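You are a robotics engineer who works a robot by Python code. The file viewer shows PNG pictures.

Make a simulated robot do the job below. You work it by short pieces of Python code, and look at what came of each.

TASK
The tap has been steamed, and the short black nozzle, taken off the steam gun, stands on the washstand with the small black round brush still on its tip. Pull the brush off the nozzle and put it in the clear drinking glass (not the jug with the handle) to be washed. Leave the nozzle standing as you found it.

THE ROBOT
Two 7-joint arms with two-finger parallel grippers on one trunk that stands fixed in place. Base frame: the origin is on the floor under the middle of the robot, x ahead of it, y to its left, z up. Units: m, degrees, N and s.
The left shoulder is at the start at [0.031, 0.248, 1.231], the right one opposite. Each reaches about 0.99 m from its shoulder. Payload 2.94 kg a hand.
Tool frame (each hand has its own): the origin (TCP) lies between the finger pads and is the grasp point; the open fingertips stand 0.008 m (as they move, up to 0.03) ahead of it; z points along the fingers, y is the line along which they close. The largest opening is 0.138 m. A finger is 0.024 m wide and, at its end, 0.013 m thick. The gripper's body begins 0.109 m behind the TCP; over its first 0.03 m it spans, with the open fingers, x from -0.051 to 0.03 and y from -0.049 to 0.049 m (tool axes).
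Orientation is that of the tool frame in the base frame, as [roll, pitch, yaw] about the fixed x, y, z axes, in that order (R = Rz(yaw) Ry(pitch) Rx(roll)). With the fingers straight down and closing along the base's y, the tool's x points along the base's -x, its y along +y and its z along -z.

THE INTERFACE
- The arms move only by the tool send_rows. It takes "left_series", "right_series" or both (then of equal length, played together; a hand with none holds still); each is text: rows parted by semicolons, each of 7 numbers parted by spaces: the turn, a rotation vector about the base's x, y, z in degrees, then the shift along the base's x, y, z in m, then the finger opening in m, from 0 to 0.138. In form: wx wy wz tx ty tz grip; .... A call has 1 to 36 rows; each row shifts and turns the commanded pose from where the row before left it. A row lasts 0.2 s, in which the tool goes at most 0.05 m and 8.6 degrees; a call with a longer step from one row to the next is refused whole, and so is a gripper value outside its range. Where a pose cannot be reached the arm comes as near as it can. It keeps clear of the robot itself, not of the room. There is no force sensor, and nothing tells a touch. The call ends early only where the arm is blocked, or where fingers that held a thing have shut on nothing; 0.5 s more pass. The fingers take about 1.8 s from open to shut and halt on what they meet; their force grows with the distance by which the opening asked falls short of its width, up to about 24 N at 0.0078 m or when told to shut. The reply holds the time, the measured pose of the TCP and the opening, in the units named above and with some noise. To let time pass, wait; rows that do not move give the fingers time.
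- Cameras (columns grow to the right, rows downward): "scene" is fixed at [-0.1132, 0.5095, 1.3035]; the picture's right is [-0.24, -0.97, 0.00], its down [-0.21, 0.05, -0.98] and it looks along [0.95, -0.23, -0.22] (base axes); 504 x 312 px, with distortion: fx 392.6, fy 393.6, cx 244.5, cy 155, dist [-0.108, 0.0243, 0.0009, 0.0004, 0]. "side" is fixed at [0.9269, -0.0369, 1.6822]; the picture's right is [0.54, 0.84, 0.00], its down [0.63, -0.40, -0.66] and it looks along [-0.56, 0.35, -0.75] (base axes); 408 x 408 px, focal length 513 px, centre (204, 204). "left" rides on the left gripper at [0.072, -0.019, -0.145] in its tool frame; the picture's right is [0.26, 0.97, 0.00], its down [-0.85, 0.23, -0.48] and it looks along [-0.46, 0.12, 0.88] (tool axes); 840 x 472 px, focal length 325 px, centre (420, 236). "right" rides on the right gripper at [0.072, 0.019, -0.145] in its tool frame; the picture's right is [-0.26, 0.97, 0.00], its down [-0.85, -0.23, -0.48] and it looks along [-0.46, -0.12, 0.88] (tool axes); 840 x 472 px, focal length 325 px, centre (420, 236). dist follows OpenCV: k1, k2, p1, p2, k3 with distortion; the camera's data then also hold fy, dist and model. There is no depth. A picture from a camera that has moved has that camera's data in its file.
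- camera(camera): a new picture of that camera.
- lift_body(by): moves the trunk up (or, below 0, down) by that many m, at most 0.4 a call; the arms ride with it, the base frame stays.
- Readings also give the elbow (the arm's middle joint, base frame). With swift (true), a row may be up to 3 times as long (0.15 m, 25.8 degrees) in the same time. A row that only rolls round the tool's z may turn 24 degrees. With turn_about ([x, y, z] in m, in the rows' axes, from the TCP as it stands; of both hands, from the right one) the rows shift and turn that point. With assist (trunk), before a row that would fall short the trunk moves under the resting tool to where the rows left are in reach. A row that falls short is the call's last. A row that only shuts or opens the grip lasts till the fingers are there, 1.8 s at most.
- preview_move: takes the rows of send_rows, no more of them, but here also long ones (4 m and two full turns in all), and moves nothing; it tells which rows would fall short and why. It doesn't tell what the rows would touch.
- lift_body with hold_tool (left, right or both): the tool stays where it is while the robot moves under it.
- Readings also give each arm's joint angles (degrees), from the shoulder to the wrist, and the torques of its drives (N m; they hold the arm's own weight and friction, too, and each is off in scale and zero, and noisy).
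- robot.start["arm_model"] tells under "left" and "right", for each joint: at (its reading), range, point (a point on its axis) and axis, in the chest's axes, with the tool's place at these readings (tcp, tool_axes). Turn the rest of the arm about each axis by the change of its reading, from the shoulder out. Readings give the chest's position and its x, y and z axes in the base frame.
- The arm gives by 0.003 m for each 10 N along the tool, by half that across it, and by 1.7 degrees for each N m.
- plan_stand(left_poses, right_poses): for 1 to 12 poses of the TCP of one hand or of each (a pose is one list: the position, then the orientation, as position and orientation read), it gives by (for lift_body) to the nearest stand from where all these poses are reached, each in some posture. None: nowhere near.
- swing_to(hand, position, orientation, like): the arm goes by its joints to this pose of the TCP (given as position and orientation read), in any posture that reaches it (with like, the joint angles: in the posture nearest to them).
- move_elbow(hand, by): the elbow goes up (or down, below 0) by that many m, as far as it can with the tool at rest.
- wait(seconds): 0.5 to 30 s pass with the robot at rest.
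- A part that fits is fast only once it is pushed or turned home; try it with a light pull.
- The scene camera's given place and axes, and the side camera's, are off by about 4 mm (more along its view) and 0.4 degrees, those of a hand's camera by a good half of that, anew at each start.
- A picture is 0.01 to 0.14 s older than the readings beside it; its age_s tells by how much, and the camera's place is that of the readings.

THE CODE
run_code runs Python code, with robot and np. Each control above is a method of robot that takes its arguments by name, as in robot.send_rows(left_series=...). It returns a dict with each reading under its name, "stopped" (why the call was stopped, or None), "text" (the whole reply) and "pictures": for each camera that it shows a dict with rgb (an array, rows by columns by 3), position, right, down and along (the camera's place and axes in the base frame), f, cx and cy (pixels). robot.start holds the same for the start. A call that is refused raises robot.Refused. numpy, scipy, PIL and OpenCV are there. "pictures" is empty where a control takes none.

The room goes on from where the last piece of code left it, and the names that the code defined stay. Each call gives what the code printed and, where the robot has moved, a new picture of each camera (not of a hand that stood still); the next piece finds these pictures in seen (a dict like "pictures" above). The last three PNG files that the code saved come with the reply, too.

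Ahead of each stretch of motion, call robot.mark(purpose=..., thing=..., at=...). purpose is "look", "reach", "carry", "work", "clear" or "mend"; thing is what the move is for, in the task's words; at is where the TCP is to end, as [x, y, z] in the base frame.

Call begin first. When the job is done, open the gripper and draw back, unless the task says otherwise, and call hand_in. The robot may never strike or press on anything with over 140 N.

Request:
begin()

```text
The code runs in /workdir/runs/start0.
time_s: 0.0
left_position: [0.4972, 0.5006, 1.2288]
left_orientation: [-180.0, 0.0, -179.9]
left_width: 0.1379
left_joint angles: [-24.1, 132.6, 35.5, 91.4, 129.1, -89.9, 17.4]
left_joint torques: [15.55, 12.48, 9.04, -7.03, -0.98, 0.14, -0.11]
left_elbow: [0.1397, 0.521, 1.4722]
right_position: [0.5731, -0.0343, 1.1601]
right_orientation: [180.0, -0.1, 179.9]
right_width: 0.1381
right_joint angles: [101.7, 41.1, -70.0, 74.3, -78.0, 100.7, -123.7]
right_joint torques: [19.74, 7.83, 8.56, -1.48, 1.26, 0.21, 0.12]
right_elbow: [0.414, -0.3343, 1.349]
trunk travel left (down, up): [-0.4, 0.334]
chest position: [0.0201, -0.0001, 1.23]
chest axes: [[0.9984, 0.0, -0.0564], [0.0, 1.0, -0.0003], [0.0564, 0.0003, 0.9984]]
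at 0 s; pictures: scene, right, left, side
```

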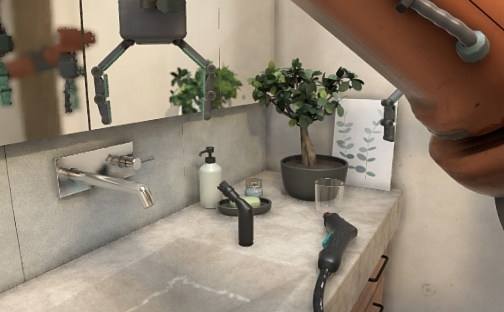

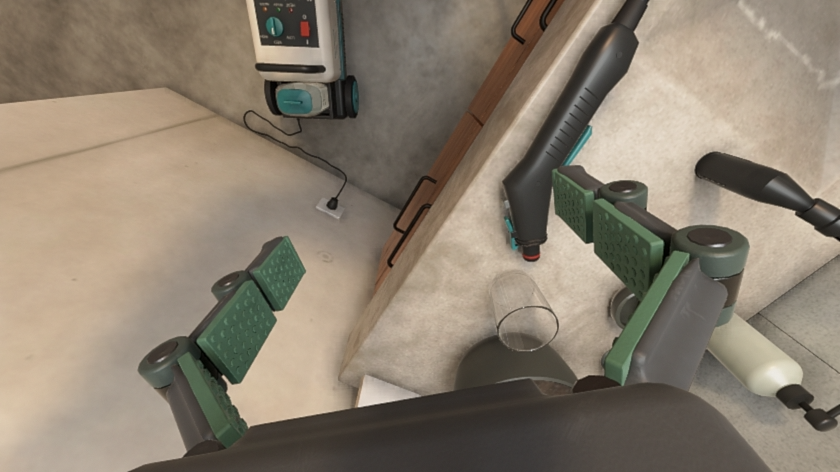

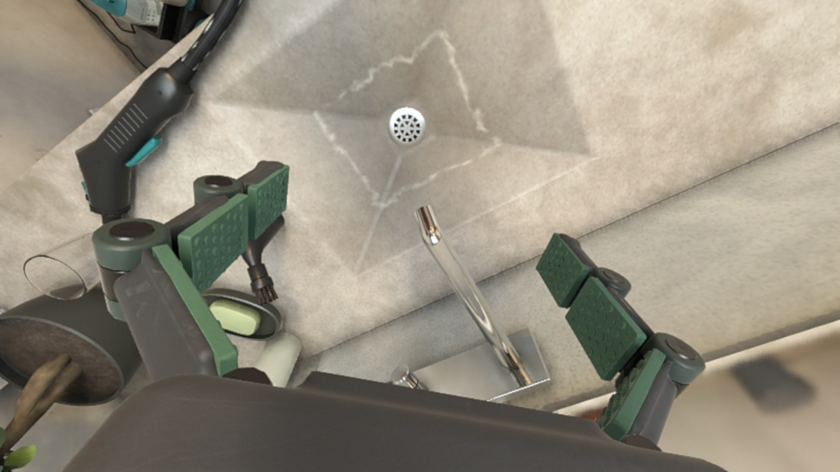

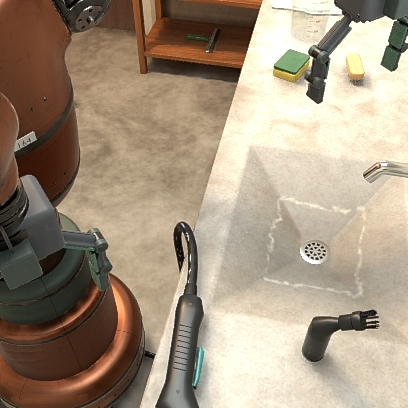

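```python
from PIL import Image
import cv2
print(robot.start.keys())
P=robot.start['pictures']
for k,p in P.items():
    print(k,{a:(np.round(b,4).tolist() if a!='rgb' and not isinstance(b,str) else (b.shape if a=='rgb' else b)) for a,b in p.items()})
def crop(p,box,s,name):
    im=Image.fromarray(p['rgb']).crop(box); im=im.resize((im.width*s,im.height*s),Image.BICUBIC); im.save(name)
crop(P['scene'],(190,140,370,280),6,'a.png')
crop(P['side'],(280,285,400,385),9,'b.png')
crop(P['right'],(640,110,840,300),5,'c.png')
print(robot.start['arm_model'])
```

```text
dict_keys(['stopped', 'text', 'time_s', 'left_position', 'left_orientation', 'left_width', 'left_joint angles', 'left_joint torques', 'left_elbow', 'right_position', 'right_orientation', 'right_width', 'right_joint angles', 'right_joint torques', 'right_elbow', 'trunk travel left (down, up)', 'chest position', 'chest axes', 'pictures', 'arm_model'])
scene {'position': [-0.1132, 0.5095, 1.3035], 'right': [-0.2367, -0.9716, 0.0], 'down': [-0.2125, 0.0518, -0.9758], 'along': [0.9481, -0.231, -0.2187], 'f': 392.6, 'cx': 244.5, 'cy': 155.0, 'fy': 393.6, 'dist': [-0.108, 0.0243, 0.0009, 0.0004, 0.0], 'model': 'radial', 'age_s': 0.027, 'rgb': (312, 504, 3)}
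right {'position': [0.5023, -0.0145, 1.3072], 'right': [0.2609, 0.9654, -0.0001], 'down': [0.8486, -0.2292, 0.4769], 'along': [0.4604, -0.1245, -0.879], 'f': 325.2, 'cx': 420.0, 'cy': 236.0, 'age_s': 0.04, 'rgb': (472, 840, 3)}
left {'position': [0.4264, 0.4826, 1.3749], 'right': [-0.262, 0.9651, 0.0012], 'down': [0.8494, 0.23, 0.4751], 'along': [0.4582, 0.1256, -0.8799], 'f': 325.2, 'cx': 420.0, 'cy': 236.0, 'age_s': 0.028, 'rgb': (472, 840, 3)}
side {'position': [0.9269, -0.0369, 1.6822], 'right': [0.5366, 0.8438, 0.0], 'down': [0.6337, -0.4029, -0.6604], 'along': [-0.5573, 0.3544, -0.7509], 'f': 513.0, 'cx': 204.0, 'cy': 204.0, 'age_s': 0.03, 'rgb': (408, 408, 3)}
{'left': {'at': [-24.05, 132.6, 35.54, 91.37, 129.09, -89.92, 17.44], 'range': [[-66.0, 170.0], [-23.0, 147.0], [-147.0, 147.0], [2.0, 144.0], [-164.0, 164.0], [-115.0, 115.0], [-172.0, 172.0]], 'point': [[0.0196, 0.1746, 0.0002], [0.0107, 0.248, 0.002], [0.0303, 0.3319, 0.0741], [0.1064, 0.5187, 0.2443], [0.218, 0.509, 0.2705], [0.4615, 0.5011, 0.284], [0.4646, 0.5011, 0.229]], 'axis': [[0.0001, -0.9553, -0.2958], [0.9133, 0.1206, -0.389], [-0.1747, -0.747, -0.6415], [0.2315, 0.6021, -0.7641], [-0.9526, 0.2997, -0.0524], [-0.2992, -0.954, -0.0172], [-0.0565, -0.0003, 0.9984]], 'slides': [False, False, False, False, False, False, False], 'tcp': [0.476, 0.5012, 0.0274], 'tool_axes': [[-0.9984, 0.0, -0.0565], [-0.0001, 1.0, 0.0003], [0.0565, 0.0003, -0.9984]]}, 'right': {'at': [101.72, 41.06, -69.95, 74.29, -77.98, 100.68, -123.68], 'range': [[-66.0, 170.0], [-23.0, 147.0], [-147.0, 147.0], [2.0, 144.0], [-164.0, 164.0], [-115.0, 115.0], [-172.0, 172.0]], 'point': [[0.0196, -0.1753, 0.0001], [0.041, -0.2414, 0.0252], [0.1415, -0.2787, 0.0586], [0.3858, -0.3358, 0.141], [0.4695, -0.2635, 0.1727], [0.5405, -0.0351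, 0.2205], [0.5435, -0.035, 0.1656]], 'axis': [[-0.0001, -0.9554, 0.2953], [0.2035, -0.2891, -0.9354], [0.8953, -0.3317, 0.2973], [-0.327, -0.0362, 0.9443], [0.5336, 0.8177, 0.2161], [-0.831, 0.5544, -0.046], [0.0558, 0.0008, -0.9984]], 'slides': [False, False, False, False, False, False, False], 'tcp': [0.5548, -0.0349, -0.0361], 'tool_axes': [[-0.9984, -0.0001, -0.0558], [-0.0002, 1.0, 0.0008], [0.0558, 0.0008, -0.9984]]}}
at 0 s; pictures: a.png, b.png, c.png
```

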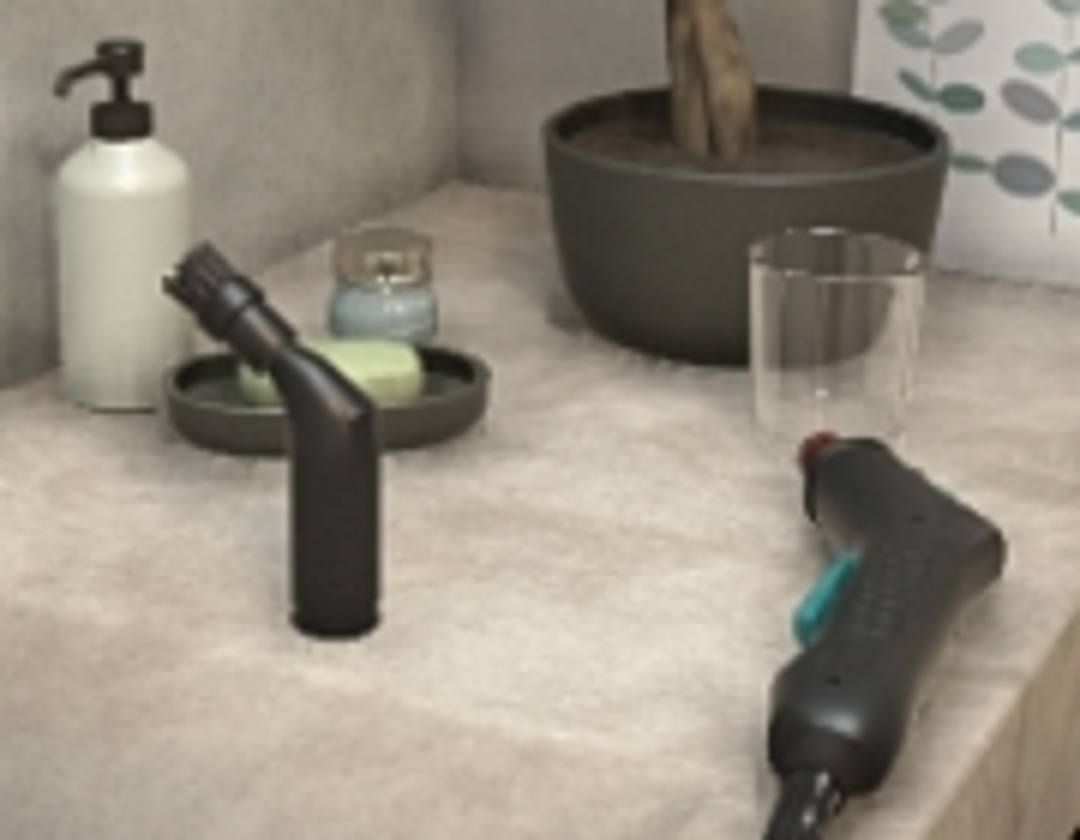

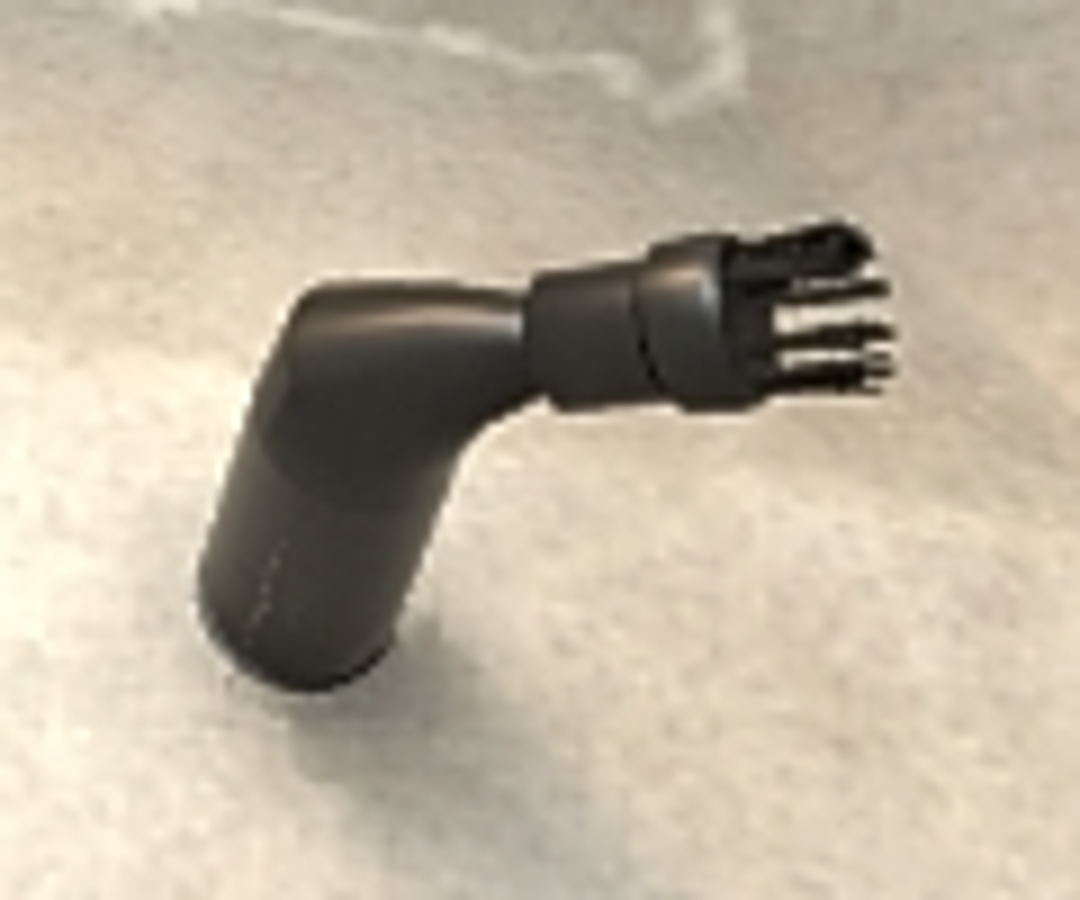

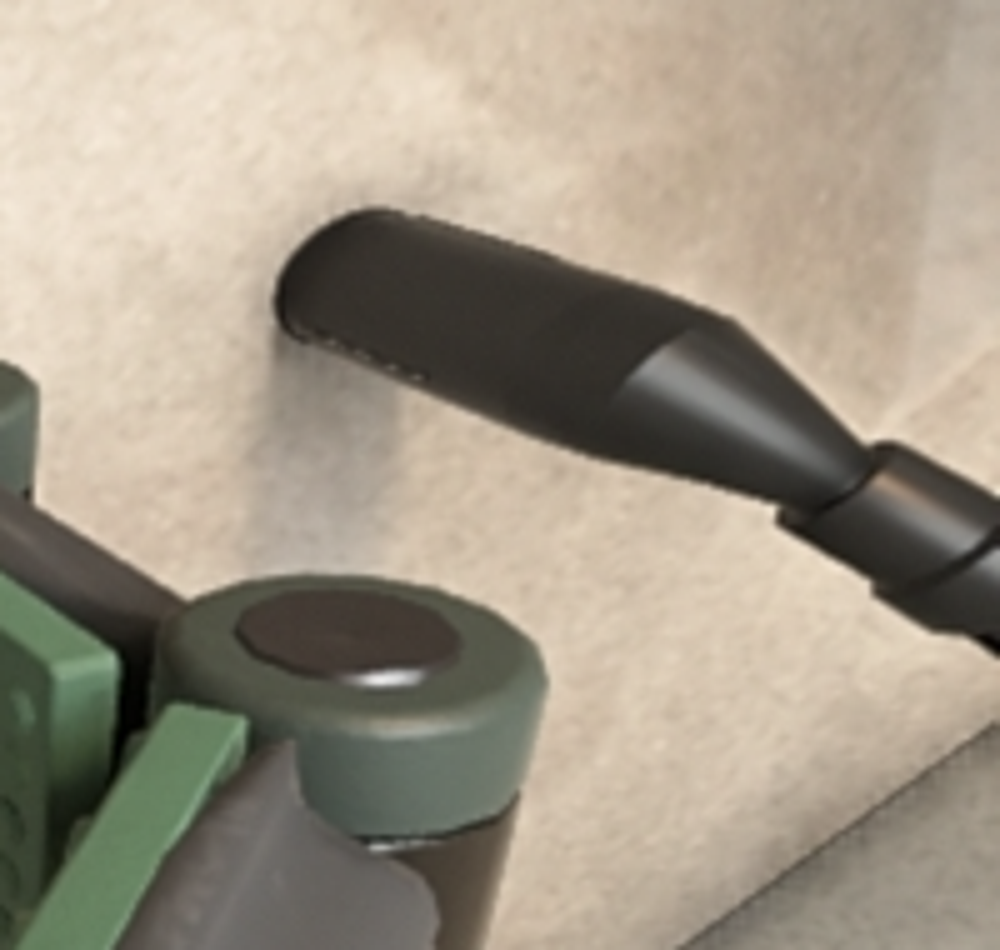

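```python
from scipy.spatial.transform import Rotation as Rot
def ray(p,u,v):
    fx=p['f'];fy=p.get('fy',fx)
    if 'dist' in p:
        K=np.array([[fx,0,p['cx']],[0,fy,p['cy']],[0,0,1]])
        x,y=cv2.undistortPoints(np.array([[[u,v]]],float),K,np.array(p['dist']))[0,0]
    else: x=(u-p['cx'])/fx;y=(v-p['cy'])/fy
    d=x*np.array(p['right'])+y*np.array(p['down'])+np.array(p['along'])
    return np.array(p['position']),d/np.linalg.norm(d)
def proj(p,X):
    X=np.atleast_2d(X)-np.array(p['position'])
    z=X@np.array(p['along']);x=X@np.array(p['right'])/z;y=X@np.array(p['down'])/z
    if 'dist' in p:
        k1,k2,p1,p2,k3=p['dist'];r=x*x+y*y;f=1+k1*r+k2*r*r+k3*r**3
        x,y=x*f+2*p1*x*y+p2*(r+2*x*x),y*f+p1*(r+2*y*y)+2*p2*x*y
    return np.stack([p['f']*x+p['cx'],p.get('fy',p['f'])*y+p['cy']],1)
def tri(obs):
    A=np.zeros((3,3));b=np.zeros(3);rs=[ray(*o) for o in obs]
    for o,d in rs:
        M=np.eye(3)-np.outer(d,d);A+=M;b+=M@o
    X=np.linalg.solve(A,b)
    return np.round(X,4),[round(float(np.linalg.norm(np.cross(X-o,d))),4) for o,d in rs]
def onz(p,u,v,z):
    o,d=ray(p,u,v);return np.round(o+d*(z-o[2])/d[2],4)
sc=lambda x,y:(P['scene'],190+x/6,140+y/6)
sd=lambda x,y:(P['side'],280+x/9,285+y/9)
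rt=lambda x,y:(P['right'],640+x/5,110+y/5)
print('foot',tri([sc(336,620),sd(300,610),rt(345,275)]))
print('knee',tri([sc(333,420),sd(365,375),rt(660,385)]))
print('brush base',tri([sc(272,350),sd(545,340),rt(835,485)]))
print('collar start',tri([sc(238,315),sd(665,325),rt(940,550)]))
print('brush tip',tri([sc(185,265),sd(865,305)]))
crop(P['left'],(190,200,350,380),5,'a.png')
crop(P['right'],(450,220,650,400),5,'b.png')
crop(P['left'],(0,190,160,330),6,'c.png')
```

```text
foot (array([0.7113, 0.3072, 0.9022]), [0.0022, 0.0017, 0.0009])
knee (array([0.7094, 0.3074, 0.9858]), [0.0009, 0.0003, 0.0007])
brush base (array([0.7278, 0.3255, 1.0081]), [0.0009, 0.0006, 0.0008])
collar start (array([0.7397, 0.3366, 1.0196]), [0.0005, 0.0009, 0.0011])
brush tip (array([0.7576, 0.3553, 1.0363]), [0.001, 0.001])
at 0 s; pictures: a.png, b.png, c.png
```

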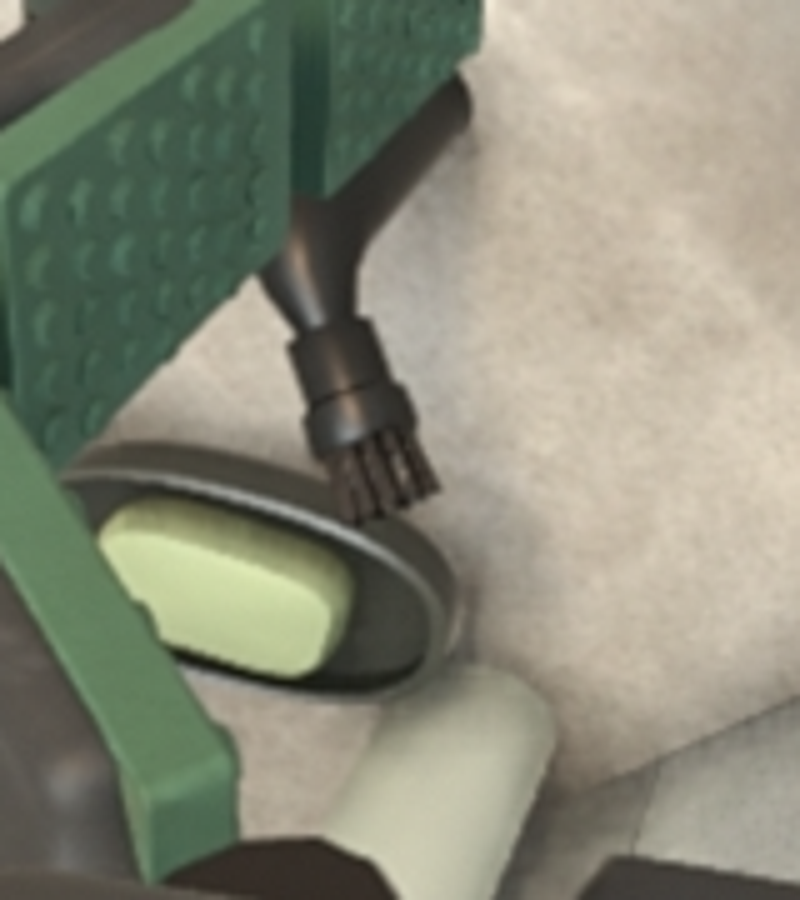

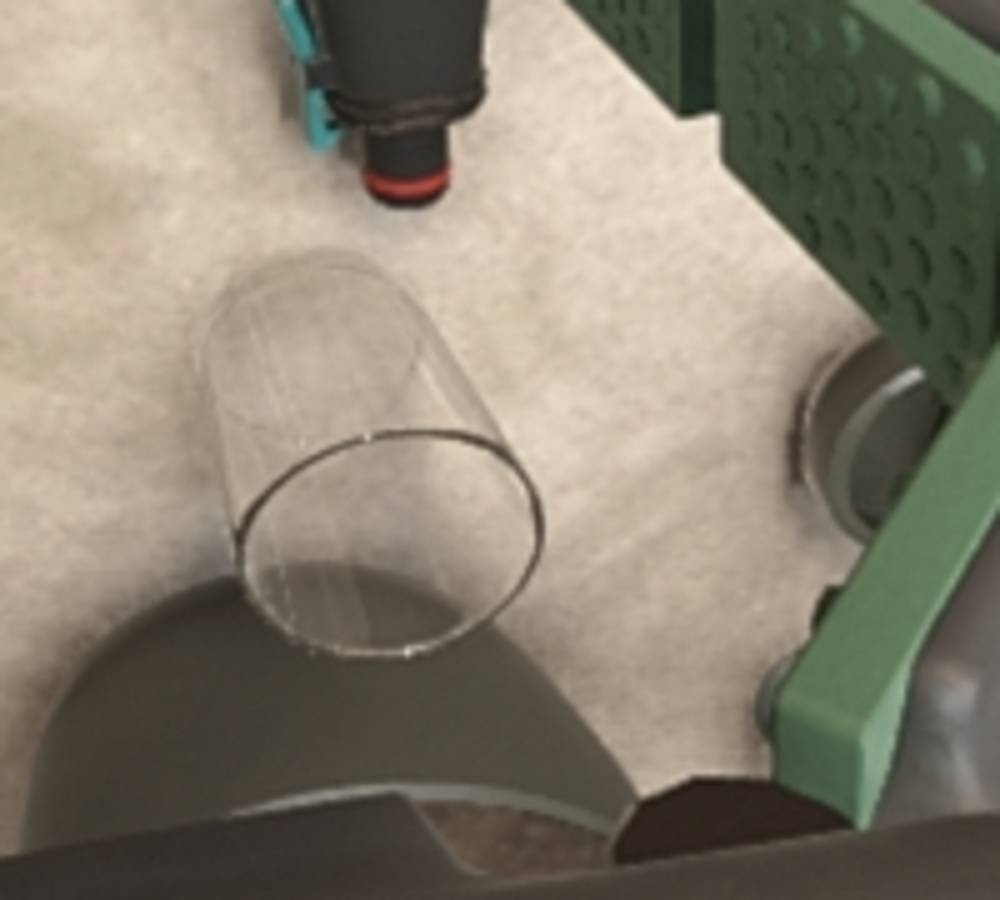

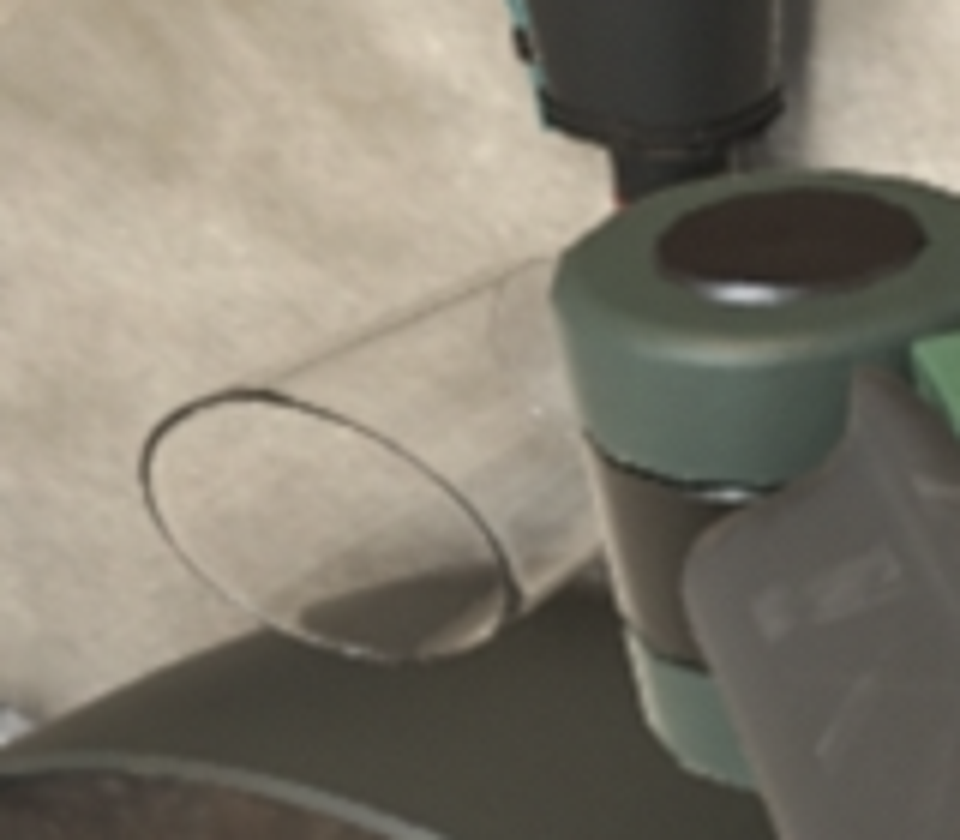

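```python
lf=lambda x,y:(P['left'],190+x/5,200+y/5)
print('brush base',tri([sc(272,350),sd(545,340),rt(835,485),lf(330,333)]))
print('collar start',tri([sc(238,315),sd(665,325),rt(940,550),lf(352,397)]))
print('collar end',tri([sc(218,297),sd(745,318),lf(365,440)]))
print('brush tip',tri([sc(185,265),sd(865,305),lf(392,505)]))
print('glass rim',tri([sc(836,253),(P['right'],450+390/5,220+543/5),(P['left'],330/6,190+527/6)]))
print('glass bottom',onz(P['right'],450+312/5,220+350/5,0.902))
for z in (0.99,1.0):
  print([onz(P['right'],450+x/5,220+y/5,z) for x,y in [(238,555),(542,520),(400,432),(380,657)]])
print('gun tip',tri([sc(820,447),(P['right'],450+406/5,220+190/5)]))
print('dispenser top',tri([sc(120,45),(P['right'],822,413)]))
print('dispenser foot',onz(*sc(125,395),0.902))
print('soap dish',onz(*sc(325,385),0.925),onz(*sc(165,390),0.925),onz(*sc(488,380),0.925))
print('pot rim',onz(*sc(745,130),1.0),onz(*sc(545,130),1.0),onz(*sc(948,140),1.0), 'pot foot',onz(*sc(730,365),.902))
print('tap tip',tri([(P['scene'],149,205),(P['side'],368,177),(P['left'],423,210)]))
print('tap root',tri([(P['scene'],67,173),(P['left'],521,377)]))
print('tap handle',tri([(P['scene'],136,163),(P['left'],402,375)]))
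print('drain',tri([(P['side'],314,252),(P['left'],407,126)]))
print('edge',[onz(P['side'],u,v,.902) for u,v in [(143,400),(205,200),(260,10)]])
print('wall',[onz(P['left'],u,v,.902) for u,v in [(838,103),(600,228),(320,355)]])
print('wall',[onz(P['scene'],u,v,.902) for u,v in [(0,292),(150,222),(265,170)]])
print('gun',[onz(P['right'],u,v,.93) for u,v in [(505,180),(530,245),(560,140),(615,35),(590,135)]])
crop(P['scene'],(0,0,504,312),3,'a.png')
crop(P['side'],(0,0,408,408),3,'b.png')
```

```text
brush base (array([0.7272, 0.3278, 1.0056]), [0.0033, 0.0013, 0.0025, 0.0052])
collar start (array([0.7388, 0.3389, 1.017 ]), [0.0033, 0.0007, 0.0031, 0.0055])
collar end (array([0.7446, 0.3466, 1.0234]), [0.0036, 0.0012, 0.0037])
brush tip (array([0.7559, 0.3579, 1.0337]), [0.0041, 0.0012, 0.004])
glass rim (array([0.8341, 0.0413, 0.9924]), [0.0044, 0.0017, 0.0057])
glass bottom [0.8445 0.0421 0.902 ]
[array([0.8327, 0.0022, 0.99  ]), array([0.8411, 0.0804, 0.99  ]), array([0.8017, 0.0478, 0.99  ]), array([0.8806, 0.0341, 0.99  ])]
[array([0.8223, 0.0017, 1.    ]), array([0.8304, 0.0774, 1.    ]), array([0.7923, 0.0459, 1.    ]), array([0.8687, 0.0326, 1.    ])]
gun tip (array([0.7748, 0.0708, 0.927 ]), [0.0, 0.0])
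dispenser top (array([0.9748, 0.3444, 1.076 ]), [0.0038, 0.0038])
dispenser foot [0.9818 0.3457 0.902 ]
soap dish [0.9106 0.261  0.925 ] [0.9215 0.3357 0.925 ] [0.8989 0.1842 0.925 ]
pot rim [ 1.0509 -0.0105  1.    ] [1.0771 0.0965 1.    ] [ 1.0031 -0.1089  1.    ] pot foot [0.9517 0.0367 0.902 ]
tap tip (array([0.5618, 0.5208, 1.0639]), [0.0031, 0.0028, 0.0039])
tap root (array([0.7327, 0.6931, 1.0942]), [0.0066, 0.0066])
tap handle (array([0.7694, 0.5489, 1.096 ]), [0.0038, 0.0038])
drain (array([0.5226, 0.4878, 0.8247]), [0.0004, 0.0004])
edge [array([0.6322, 0.041 , 0.902 ]), array([0.3398, 0.3389, 0.902 ]), array([-0.2226,  0.8954,  0.902 ])]
wall [array([0.3268, 1.0434, 0.902 ]), array([0.5815, 0.8298, 0.902 ]), array([0.9951, 0.4244, 0.902 ])]
wall [array([0.6007, 0.807 , 0.902 ]), array([0.8941, 0.524 , 0.902 ]), array([1.3423, 0.0705, 0.902 ])]
gun [array([0.6524, 0.0512, 0.93  ]), array([0.7516, 0.0708, 0.93  ]), array([0.6215, 0.1182, 0.93  ]), array([0.532, 0.177, 0.93 ]), array([0.6247, 0.1512, 0.93  ])]
at 0 s; pictures: a.png, b.png
```

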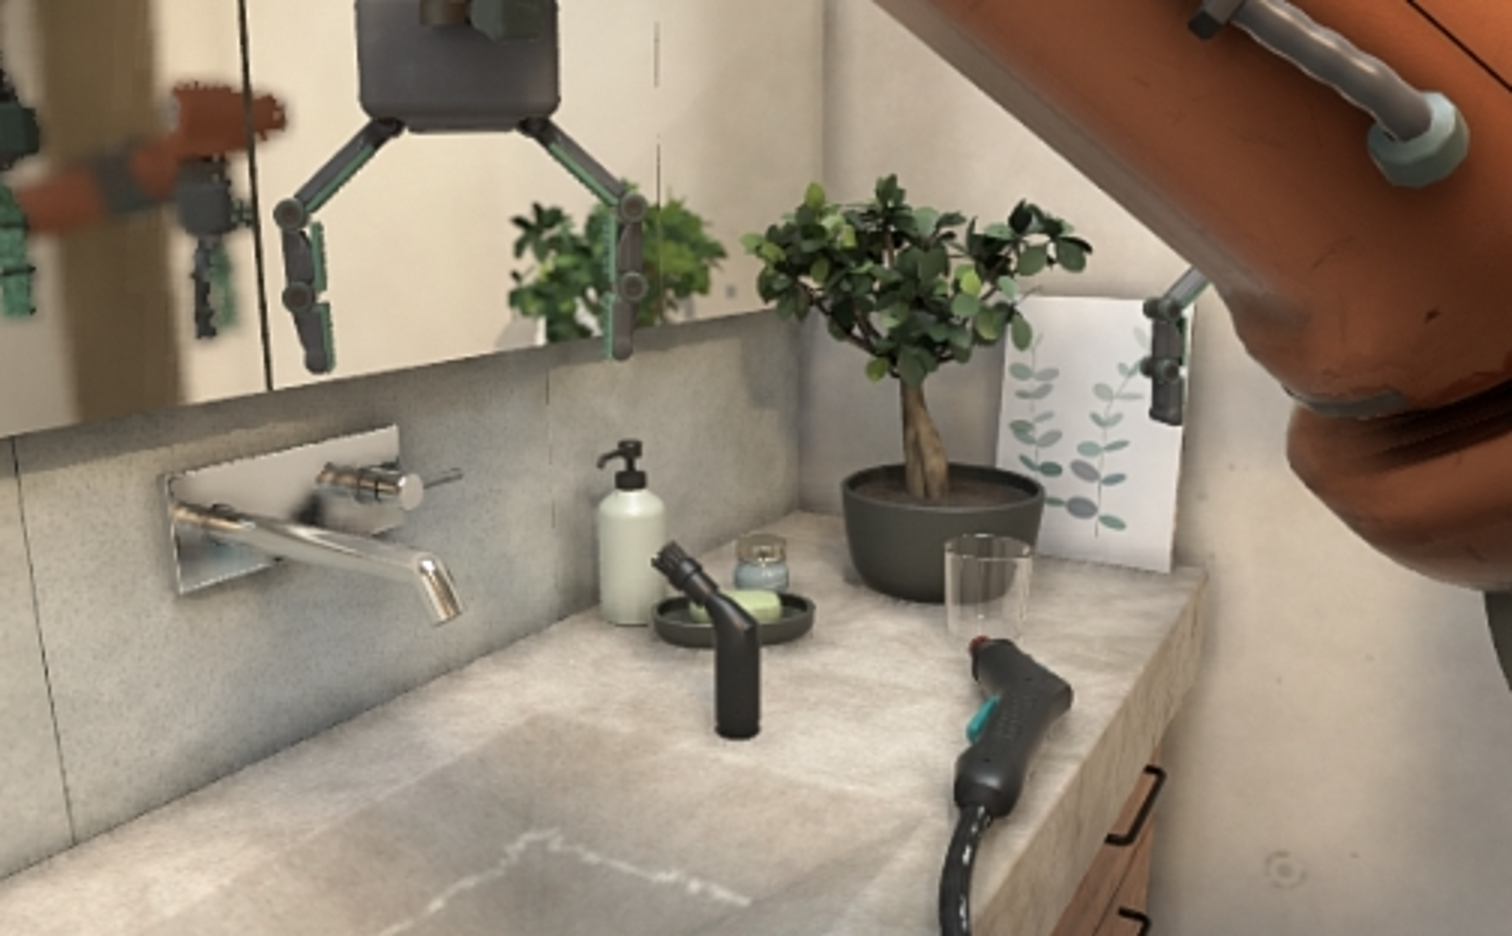

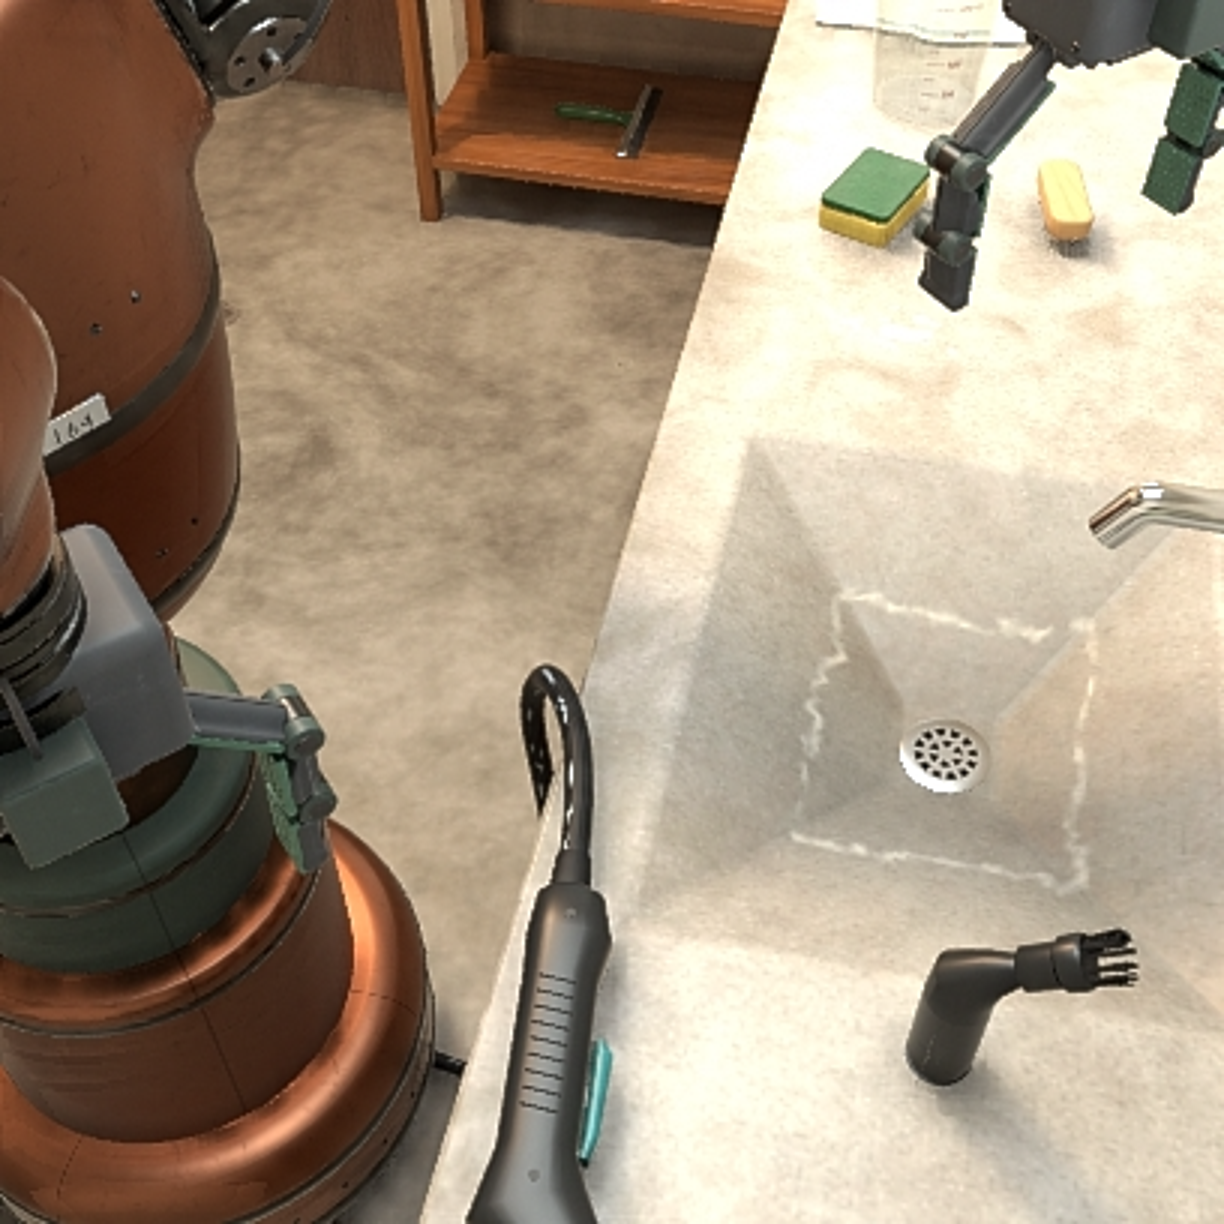

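```python
A=np.array([1,1,0])/2**.5;B=np.array([-1,1,0])/2**.5;Z=np.array([0,0,1.])
def az(p,u,v):
    o,d=ray(p,u,v);return np.array([o@A,o[2]]),np.array([d@A,d[2]])
def isect(r1,r2):
    t=np.linalg.solve(np.stack([r1[1],-r2[1]],1),r2[0]-r1[0]);return r1[0]+t[0]*r1[1]
print('mirror edge',[isect(az(P['scene'],*s),az(P['left'],*l)) for s in [(0,145.5),(257,103)] for l in [(560,408),(838,326)]])
# average frames for less grain
def avg(cam,n=6):
    ps=[robot.camera(camera=cam)['pictures'][cam] for i in range(n)]
    p=dict(ps[-1]);p['rgb']=np.mean([q['rgb'].astype(float) for q in ps],0).round().astype(np.uint8)
    for k in ('position','right','down','along'): p[k]=np.mean([q[k] for q in ps],0)
    return p
P0={c:avg(c) for c in ('scene','side','left','right')}
crop(P0['scene'],(80,0,230,130),8,'a.png')
def ori(z,y):
    z=np.array(z,float);z/=np.linalg.norm(z);y=np.array(y,float);y-=z*(y@z);y/=np.linalg.norm(y)
    return np.stack([np.cross(y,z),y,z],1)
def rpy(R): return Rot.from_matrix(R).as_euler('xyz',degrees=True).round(2).tolist()
def dirn(azm,el):
    a,e=np.radians([azm,el]);return np.array([np.cos(a)*np.cos(e),np.sin(a)*np.cos(e),np.sin(e)])
for hand,azm in (('left',-14),('right',20)):
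  for el in (-90,-80,-70,-60,-50):
    R=ori(dirn(azm,el),dirn(azm+90,0))
    try:
        r=robot.plan_stand(**{hand+'_poses':[[0.838,0.041,0.98]+rpy(R)]});print(hand,el,r['text'])
    except Exception as e: print(e)
```

```text
mirror edge [array([0.96383269, 1.17920837]), array([0.97808965, 1.17661621]), array([0.96224733, 1.18017464]), array([0.97639953, 1.17761559])]
left -90 by: None
left -80 by: None
left -70 by: None
left -60 by: -0.2
left -50 by: -0.3
right -90 by: None
right -80 by: None
right -70 by: None
right -60 by: -0.2
right -50 by: -0.3
at 0 s; pictures: scene, side, a.png
```

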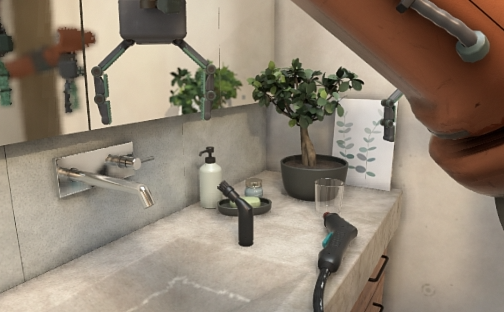

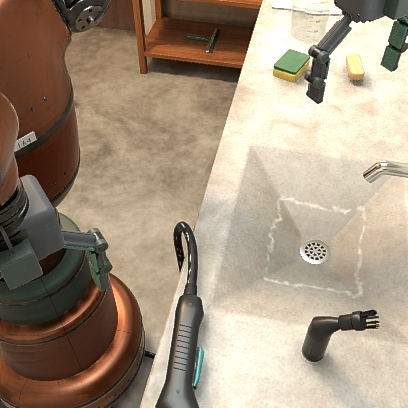

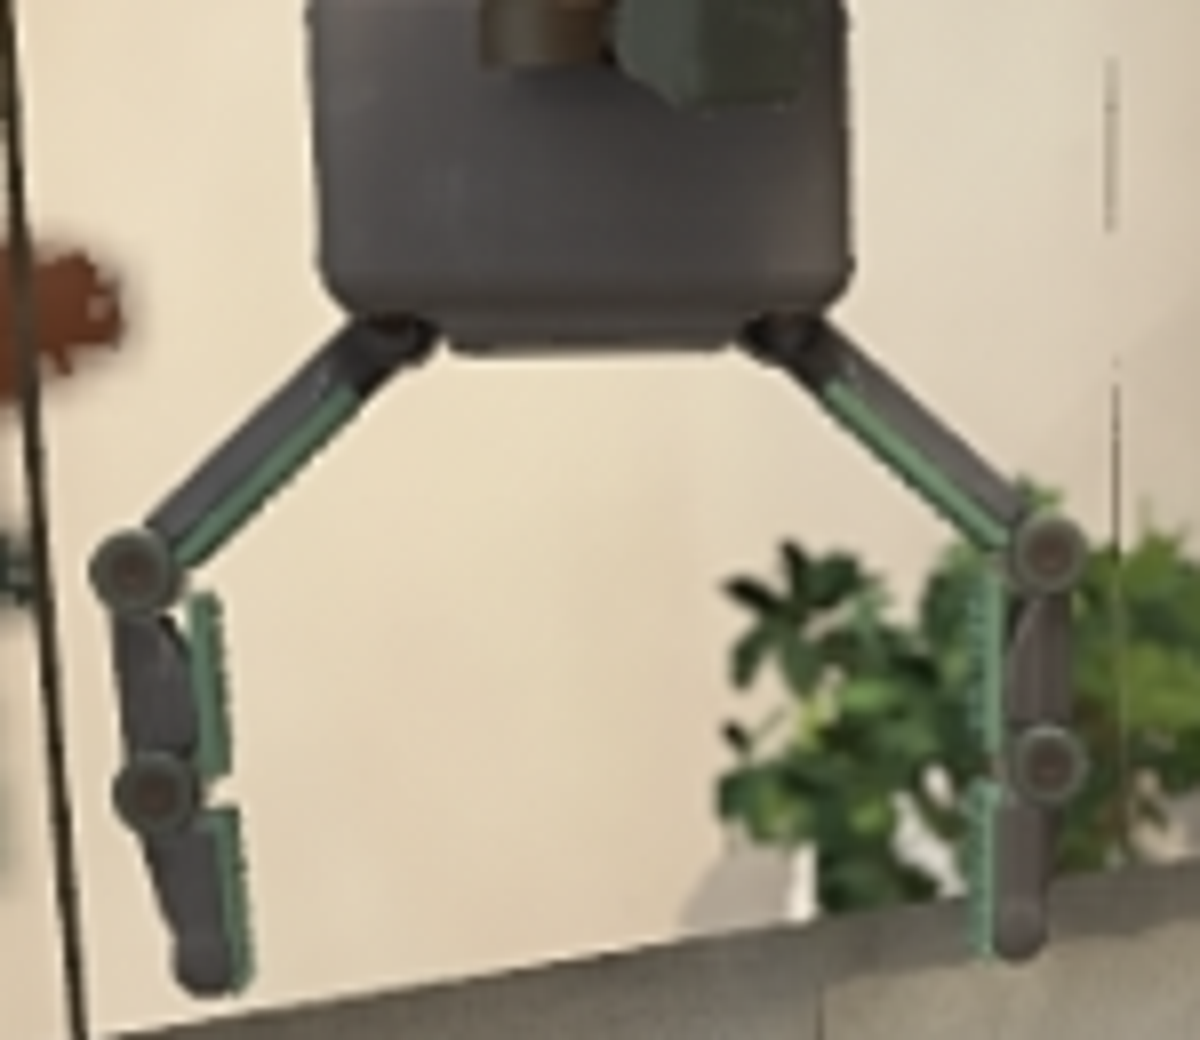

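```python
from scipy.optimize import least_squares
AM=robot.start['arm_model']
chest=[np.array(robot.start['chest position']),np.array(robot.start['chest axes']).T]
def fk(h,q,full=False):
    m=AM[h];R=np.eye(3);t=np.zeros(3);pts=[]
    for i in range(7):
        p=np.array(m['point'][i]);a=np.array(m['axis'][i]);a/=np.linalg.norm(a)
        pts.append(R@p+t)
        Ri=cv2.Rodrigues(a*np.radians(q[i]-m['at'][i]))[0]
        t=t+R@(p-Ri@p);R=R@Ri
    c,C=chest
    pos=C@(R@np.array(m['tcp'])+t)+c;Rt=C@R@np.array(m['tool_axes']).T
    if full: return pos,Rt,np.array([C@p+c for p in pts])
    return pos,Rt
for h in ('left','right'):
    print(fk(h,robot.start[h+'_joint angles'],True))
def ik(h,pos,R,q0,w=1e-5,mg=2):
    rg=np.array(AM[h]['range']);q0=np.clip(q0,rg[:,0]+mg+.01,rg[:,1]-mg-.01)
    def f(q):
        p,Rt=fk(h,q);return np.r_[p-pos,0.2*Rot.from_matrix(Rt@R.T).as_rotvec(),w*(q-q0)]
    r=least_squares(f,q0,bounds=(rg[:,0]+mg,rg[:,1]-mg),x_scale=30,max_nfev=60)
    return r.x,np.linalg.norm(r.fun[:6])
AX=dirn(45,35);G=np.array([0.736,0.335,1.015])
qr=np.array(robot.start['right_joint angles']);ql=np.array(robot.start['left_joint angles'])
for azm in (35,45,55,65,75,90):
  for el in (-20,-35,-45,-55):
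    z=dirn(azm,el);y=np.cross(AX,z);y*=np.sign(y@B);R=ori(z,y);p=G-0.012*z
    q,e=ik('right',p,R,qr)
    r=robot.plan_stand(right_poses=[p.tolist()+rpy(R)])
    R2=ori(z,-y);r2=robot.plan_stand(right_poses=[p.tolist()+rpy(R2)])
    print(azm,el,q.round(0),round(e,4),r['text'],r2['text'])
```

```text
(array([0.49667841, 0.50123983, 1.22965165]), array([[-9.99988250e-01,  3.23684160e-04, -1.28993277e-03],
       [ 3.89663814e-04,  1.00000005e+00, -1.11185255e-05],
       [ 1.28992796e-03, -6.82420607e-06, -9.99988423e-01]]), array([[0.03967992, 0.17450006, 1.22904186],
       [0.03087868, 0.2478983 , 1.23132731],
       [0.05455122, 0.331825  , 1.30216284],
       [0.14022276, 0.51870903, 1.46765659],
       [0.25315773, 0.50904462, 1.48733219],
       [0.49703102, 0.5012198 , 1.48665868],
       [0.49694751, 0.50120265, 1.4315719 ]]))
(array([ 0.57211758, -0.03567657,  1.16227647]), array([[-9.99949348e-01,  3.70904662e-04, -9.22337345e-04],
       [ 4.09670227e-04,  1.00000007e+00, -7.22719189e-04],
       [ 9.22108742e-04, -7.13669968e-04, -9.99949538e-01]]), array([[ 0.03967428, -0.17539997,  1.22904699],
       [ 0.06245683, -0.24149465,  1.25291248],
       [ 0.16465495, -0.27886536,  1.2805849 ],
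       [ 0.41318435, -0.33613609,  1.34902676],
       [ 0.49860801, -0.2638758 ,  1.37584453],
       [ 0.57239577, -0.03548527,  1.41927237],
       [ 0.57227689, -0.03546893,  1.36429096]]))
35 -20 [  92.    4.  -79.   58. -158.   38. -114.] 0.0 by: -0.3 by: -0.3
35 -35 [  99.    1.  -83.   44. -119.   37. -142.] 0.0 by: -0.2 by: -0.2
35 -45 [ 100.   -4.  -80.   29. -101.   44. -163.] 0.0 by: -0.2 by: -0.2
35 -55 [ 103.   -8.  -82.   19.  -90.   50. -170.] 0.0168 by: None by: None
45 -20 [  85.    7.  -71.   56. -148.   25. -129.] 0.0 by: -0.2 by: -0.2
45 -35 [  94.    4.  -78.   43. -108.   31. -157.] 0.0 by: -0.2 by: -0.2
45 -45 [  98.   -1.  -81.   31.  -90.   39. -170.] 0.0037 by: -0.2 by: -0.2
45 -55 [ 101.   -4.  -80.   25.  -90.   48. -170.] 0.0239 by: None by: None
55 -20 [  86.    9.  -82.   47.  -91.    8. -170.] 0.0002 by: -0.3 by: -0.3
55 -35 [  92.    6.  -80.   42.  -90.   27. -170.] 0.0083 by: -0.2 by: -0.2
55 -45 [  95.    2.  -78.   36.  -90.   38. -170.] 0.0193 by: -0.2 by: -0.2
55 -55 [  98.   -2.  -77.   30.  -90.   47. -170.] 0.0348 by: None by: None
65 -20 [  83.   10.  -77.   50.  -90.   10. -170.] 0.0288 by: -0.3 by: -0.3
65 -35 [  89.    7.  -76.   44.  -90.   28. -170.] 0.0307 by: -0.2 by: -0.2
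65 -45 [  93.    4.  -75.   39.  -90.   38. -170.] 0.0373 by: -0.2 by: -0.2
65 -55 [  97.    0.  -75.   32.  -90.   47. -170.] 0.0482 by: None by: None
75 -20 [  80.   10.  -71.   51.  -90.   17. -170.] 0.0567 by: -0.3 by: -0.3
75 -35 [  87.    8.  -71.   45.  -90.   31. -170.] 0.0539 by: -0.3 by: -0.3
75 -45 [  91.    5.  -72.   40.  -90.   40. -170.] 0.0567 by: None by: None
75 -55 [  95.    2.  -72.   34.  -90.   48. -170.] 0.0634 by: None by: None
90 -20 [  77.    9.  -61.   51.  -90.   28. -170.] 0.0965 by: -0.3 by: -0.3
90 -35 [  85.    7.  -65.   45.  -90.   37. -170.] 0.0889 by: None by: None
90 -45 [  89.    5.  -66.   41.  -90.   44. -170.] 0.0871 by: None by: None
90 -55 [  93.    3.  -68.   36.  -90.   50. -170.] 0.088 by: None by: None
at 0 s; pictures: scene, side
```

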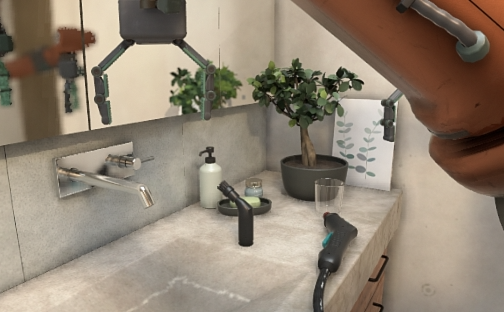

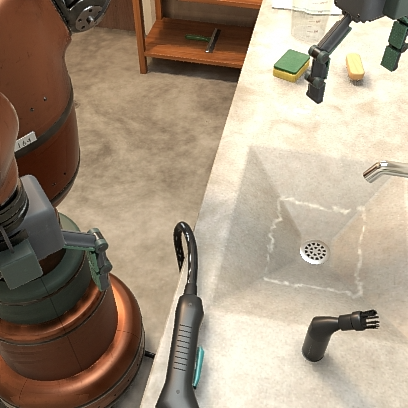

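```python
last=robot.start
def pose(h,r=None):
    r=r or last
    return np.array(r[h+'_position']),Rot.from_euler('xyz',r[h+'_orientation'],degrees=True).as_matrix()
def row(p0,R0,p1,R1,g):
    w=Rot.from_matrix(R1@R0.T).as_rotvec(degrees=True)
    return ' '.join(['%.3f'%x for x in w]+['%.5f'%x for x in p1-p0]+['%.4f'%g])
print(robot.plan_stand(right_poses=[list(last['right_position'])+list(last['right_orientation'])])['text'])
N=np.array([0.7105,0.3075,0.955])
def pv(h,p,R):
    p0,R0=pose(h)
    r=robot.preview_move(**{h+'_series':row(p0,R0,np.array(p),R,0.06)});return r
for azm,el in ((45,-20),(55,-20),(65,-20),(55,-35),(75,-25)):
  for s in (1,-1):
    R=ori(dirn(azm,el),s*dirn(azm+90,0));r=pv('right',N-0.012*R[:,2],R);print('R nozzle',azm,el,s,r['text'])
print(r.keys())
for azm,el in ((20,-45),(20,-55),(20,-60)):
  for s in (1,-1):
    R=ori(dirn(azm,el),s*dirn(azm+90,0));r=pv('right',np.array([.838,.041,.99])-0.012*R[:,2],R);print('R glass',azm,el,s,r['text'])
for azm,el in ((-14,-45),(-14,-55),(-14,-60)):
    R=ori(dirn(azm,el),dirn(azm+90,0));r=pv('left',np.array([.838,.041,.99])-0.012*R[:,2],R);print('L glass',azm,el,r['text'])
```

```text
by: 0.0
R nozzle 45 -20 1 every row is in reach
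R nozzle 45 -20 -1 every row is in reach
R nozzle 55 -20 1 every row is in reach
R nozzle 55 -20 -1 every row is in reach
R nozzle 65 -20 1 right hand would fall short: row 1 (row 1: joint 7 at its end (1 is at the shoulder); short by 0.056 m and 12.0 degrees; another posture of the arm reaches the last pose; with assist the robot looks for a place from which the rows are in reach)
R nozzle 65 -20 -1 every row is in reach
R nozzle 55 -35 1 right hand would fall short: row 1 (row 1: joint 7 at its end (1 is at the shoulder); short by 0.004 m and 1.0 degrees; another posture of the arm reaches the last pose; with assist the robot looks for a place from which the rows are in reach)
R nozzle 55 -35 -1 every row is in reach
R nozzle 75 -25 1 right hand would fall short: row 1 (row 1: joint 7 at its end (1 is at the shoulder); short by 0.118 m and 28.0 degrees; another posture of the arm reaches the last pose; with assist the robot looks for a place from which the rows are in reach)
R nozzle 75 -25 -1 every row is in reach
dict_keys(['stopped', 'text', 'every row is in reach', 'pictures'])
R glass 20 -45 1 every row is in reach
R glass 20 -45 -1 every row is in reach
R glass 20 -55 1 every row is in reach
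R glass 20 -55 -1 every row is in reach
R glass 20 -60 1 every row is in reach
R glass 20 -60 -1 every row is in reach
L glass -14 -45 left hand would fall short: row 1 (row 1: joint 1, 2 at its end (1 is at the shoulder); short by 0.29 m and 22.0 degrees; another posture of the arm reaches the last pose; with assist the robot looks for a place from which the rows are in reach)
L glass -14 -55 left hand would fall short: row 1 (row 1: joint 1, 2 at its end (1 is at the shoulder); short by 0.319 m and 19.0 degrees; another posture of the arm reaches the last pose; with assist the robot looks for a place from which the rows are in reach)
L glass -14 -60 left hand would fall short: row 1 (row 1: joint 1, 2 at its end (1 is at the shoulder); short by 0.334 m and 18.0 degrees; another posture of the arm reaches the last pose; with assist the robot looks for a place from which the rows are in reach)
at 0 s; pictures: scene, side
```

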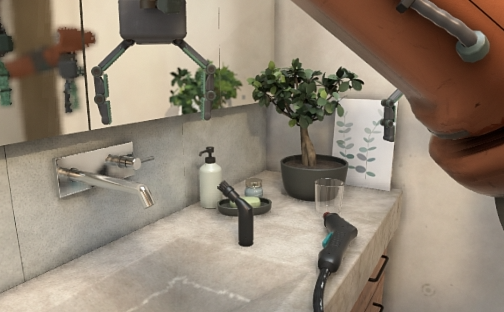

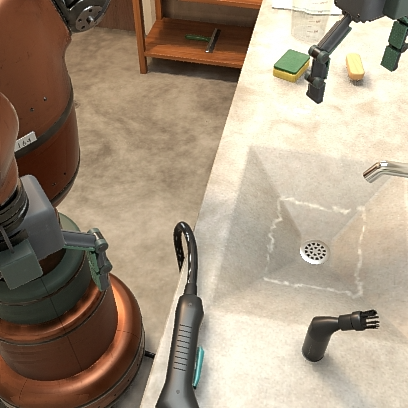

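```python
from PIL import ImageDraw
def circ(c,ax,r,n=48):
    ax=np.array(ax,float);u=np.cross(ax,[0.3,-0.8,0.1]);u/=np.linalg.norm(u);v=np.cross(ax,u)
    t=np.linspace(0,2*np.pi,n+1);return c+r*(np.outer(np.cos(t),u)+np.outer(np.sin(t),v))
def model(foot=(0.7105,0.3075,0.901),hk=0.087,azm=45,el=35,rb=.0165,rs=.0105,rc=.013,s=(.031,.050,.063,.083)):
    foot=np.array(foot);K=foot+hk*Z;ax=dirn(azm,el)
    return [circ(foot,Z,rb),circ(foot+0.07*Z,Z,rb),circ(K+s[0]*ax,ax,rs),circ(K+s[1]*ax,ax,rs),circ(K+s[1]*ax,ax,rc),circ(K+s[2]*ax,ax,rc),circ(K+s[3]*ax,ax,rc),np.array([foot,K,K+s[3]*ax])]
def overlay(p,curves,box,s,gamma=0.7):
    rgb=(255*(p['rgb']/255.)**gamma).astype(np.uint8)
    im=Image.fromarray(rgb).crop(box);im=im.resize((im.width*s,im.height*s),Image.BICUBIC);d=ImageDraw.Draw(im)
    for c in curves:
        uv=(proj(p,c)-box[:2])*s;d.line([tuple(x) for x in uv],fill=(255,0,0),width=1)
    return im
def tile(ims,name):
    W=sum(i.width for i in ims);H=max(i.height for i in ims);o=Image.new('RGB',(W,H));x=0
    for i in ims:o.paste(i,(x,0));x+=i.width
    o.save(name)
M=model()
tile([overlay(P0['scene'],M,(205,172,270,252),10),overlay(P0['side'],M,(295,295,390,375),10)],'a.png')
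tile([overlay(P0['right'],M,(685,140,840,260),6),overlay(P0['left'],M,(225,205,300,315),7)],'b.png')
GL=[circ(np.array([.838,.041,.992]),Z,.039),circ(np.array([.838,.041,.902]),Z,.034)]
tile([overlay(P0['scene'],GL,(305,170,355,225),10,1),overlay(P0['right'],GL,(480,260,570,360),6,1),overlay(P0['left'],GL,(10,220,120,310),5,1)],'c.png')
```

```text
at 0 s; pictures: a.png, b.png, c.png
```

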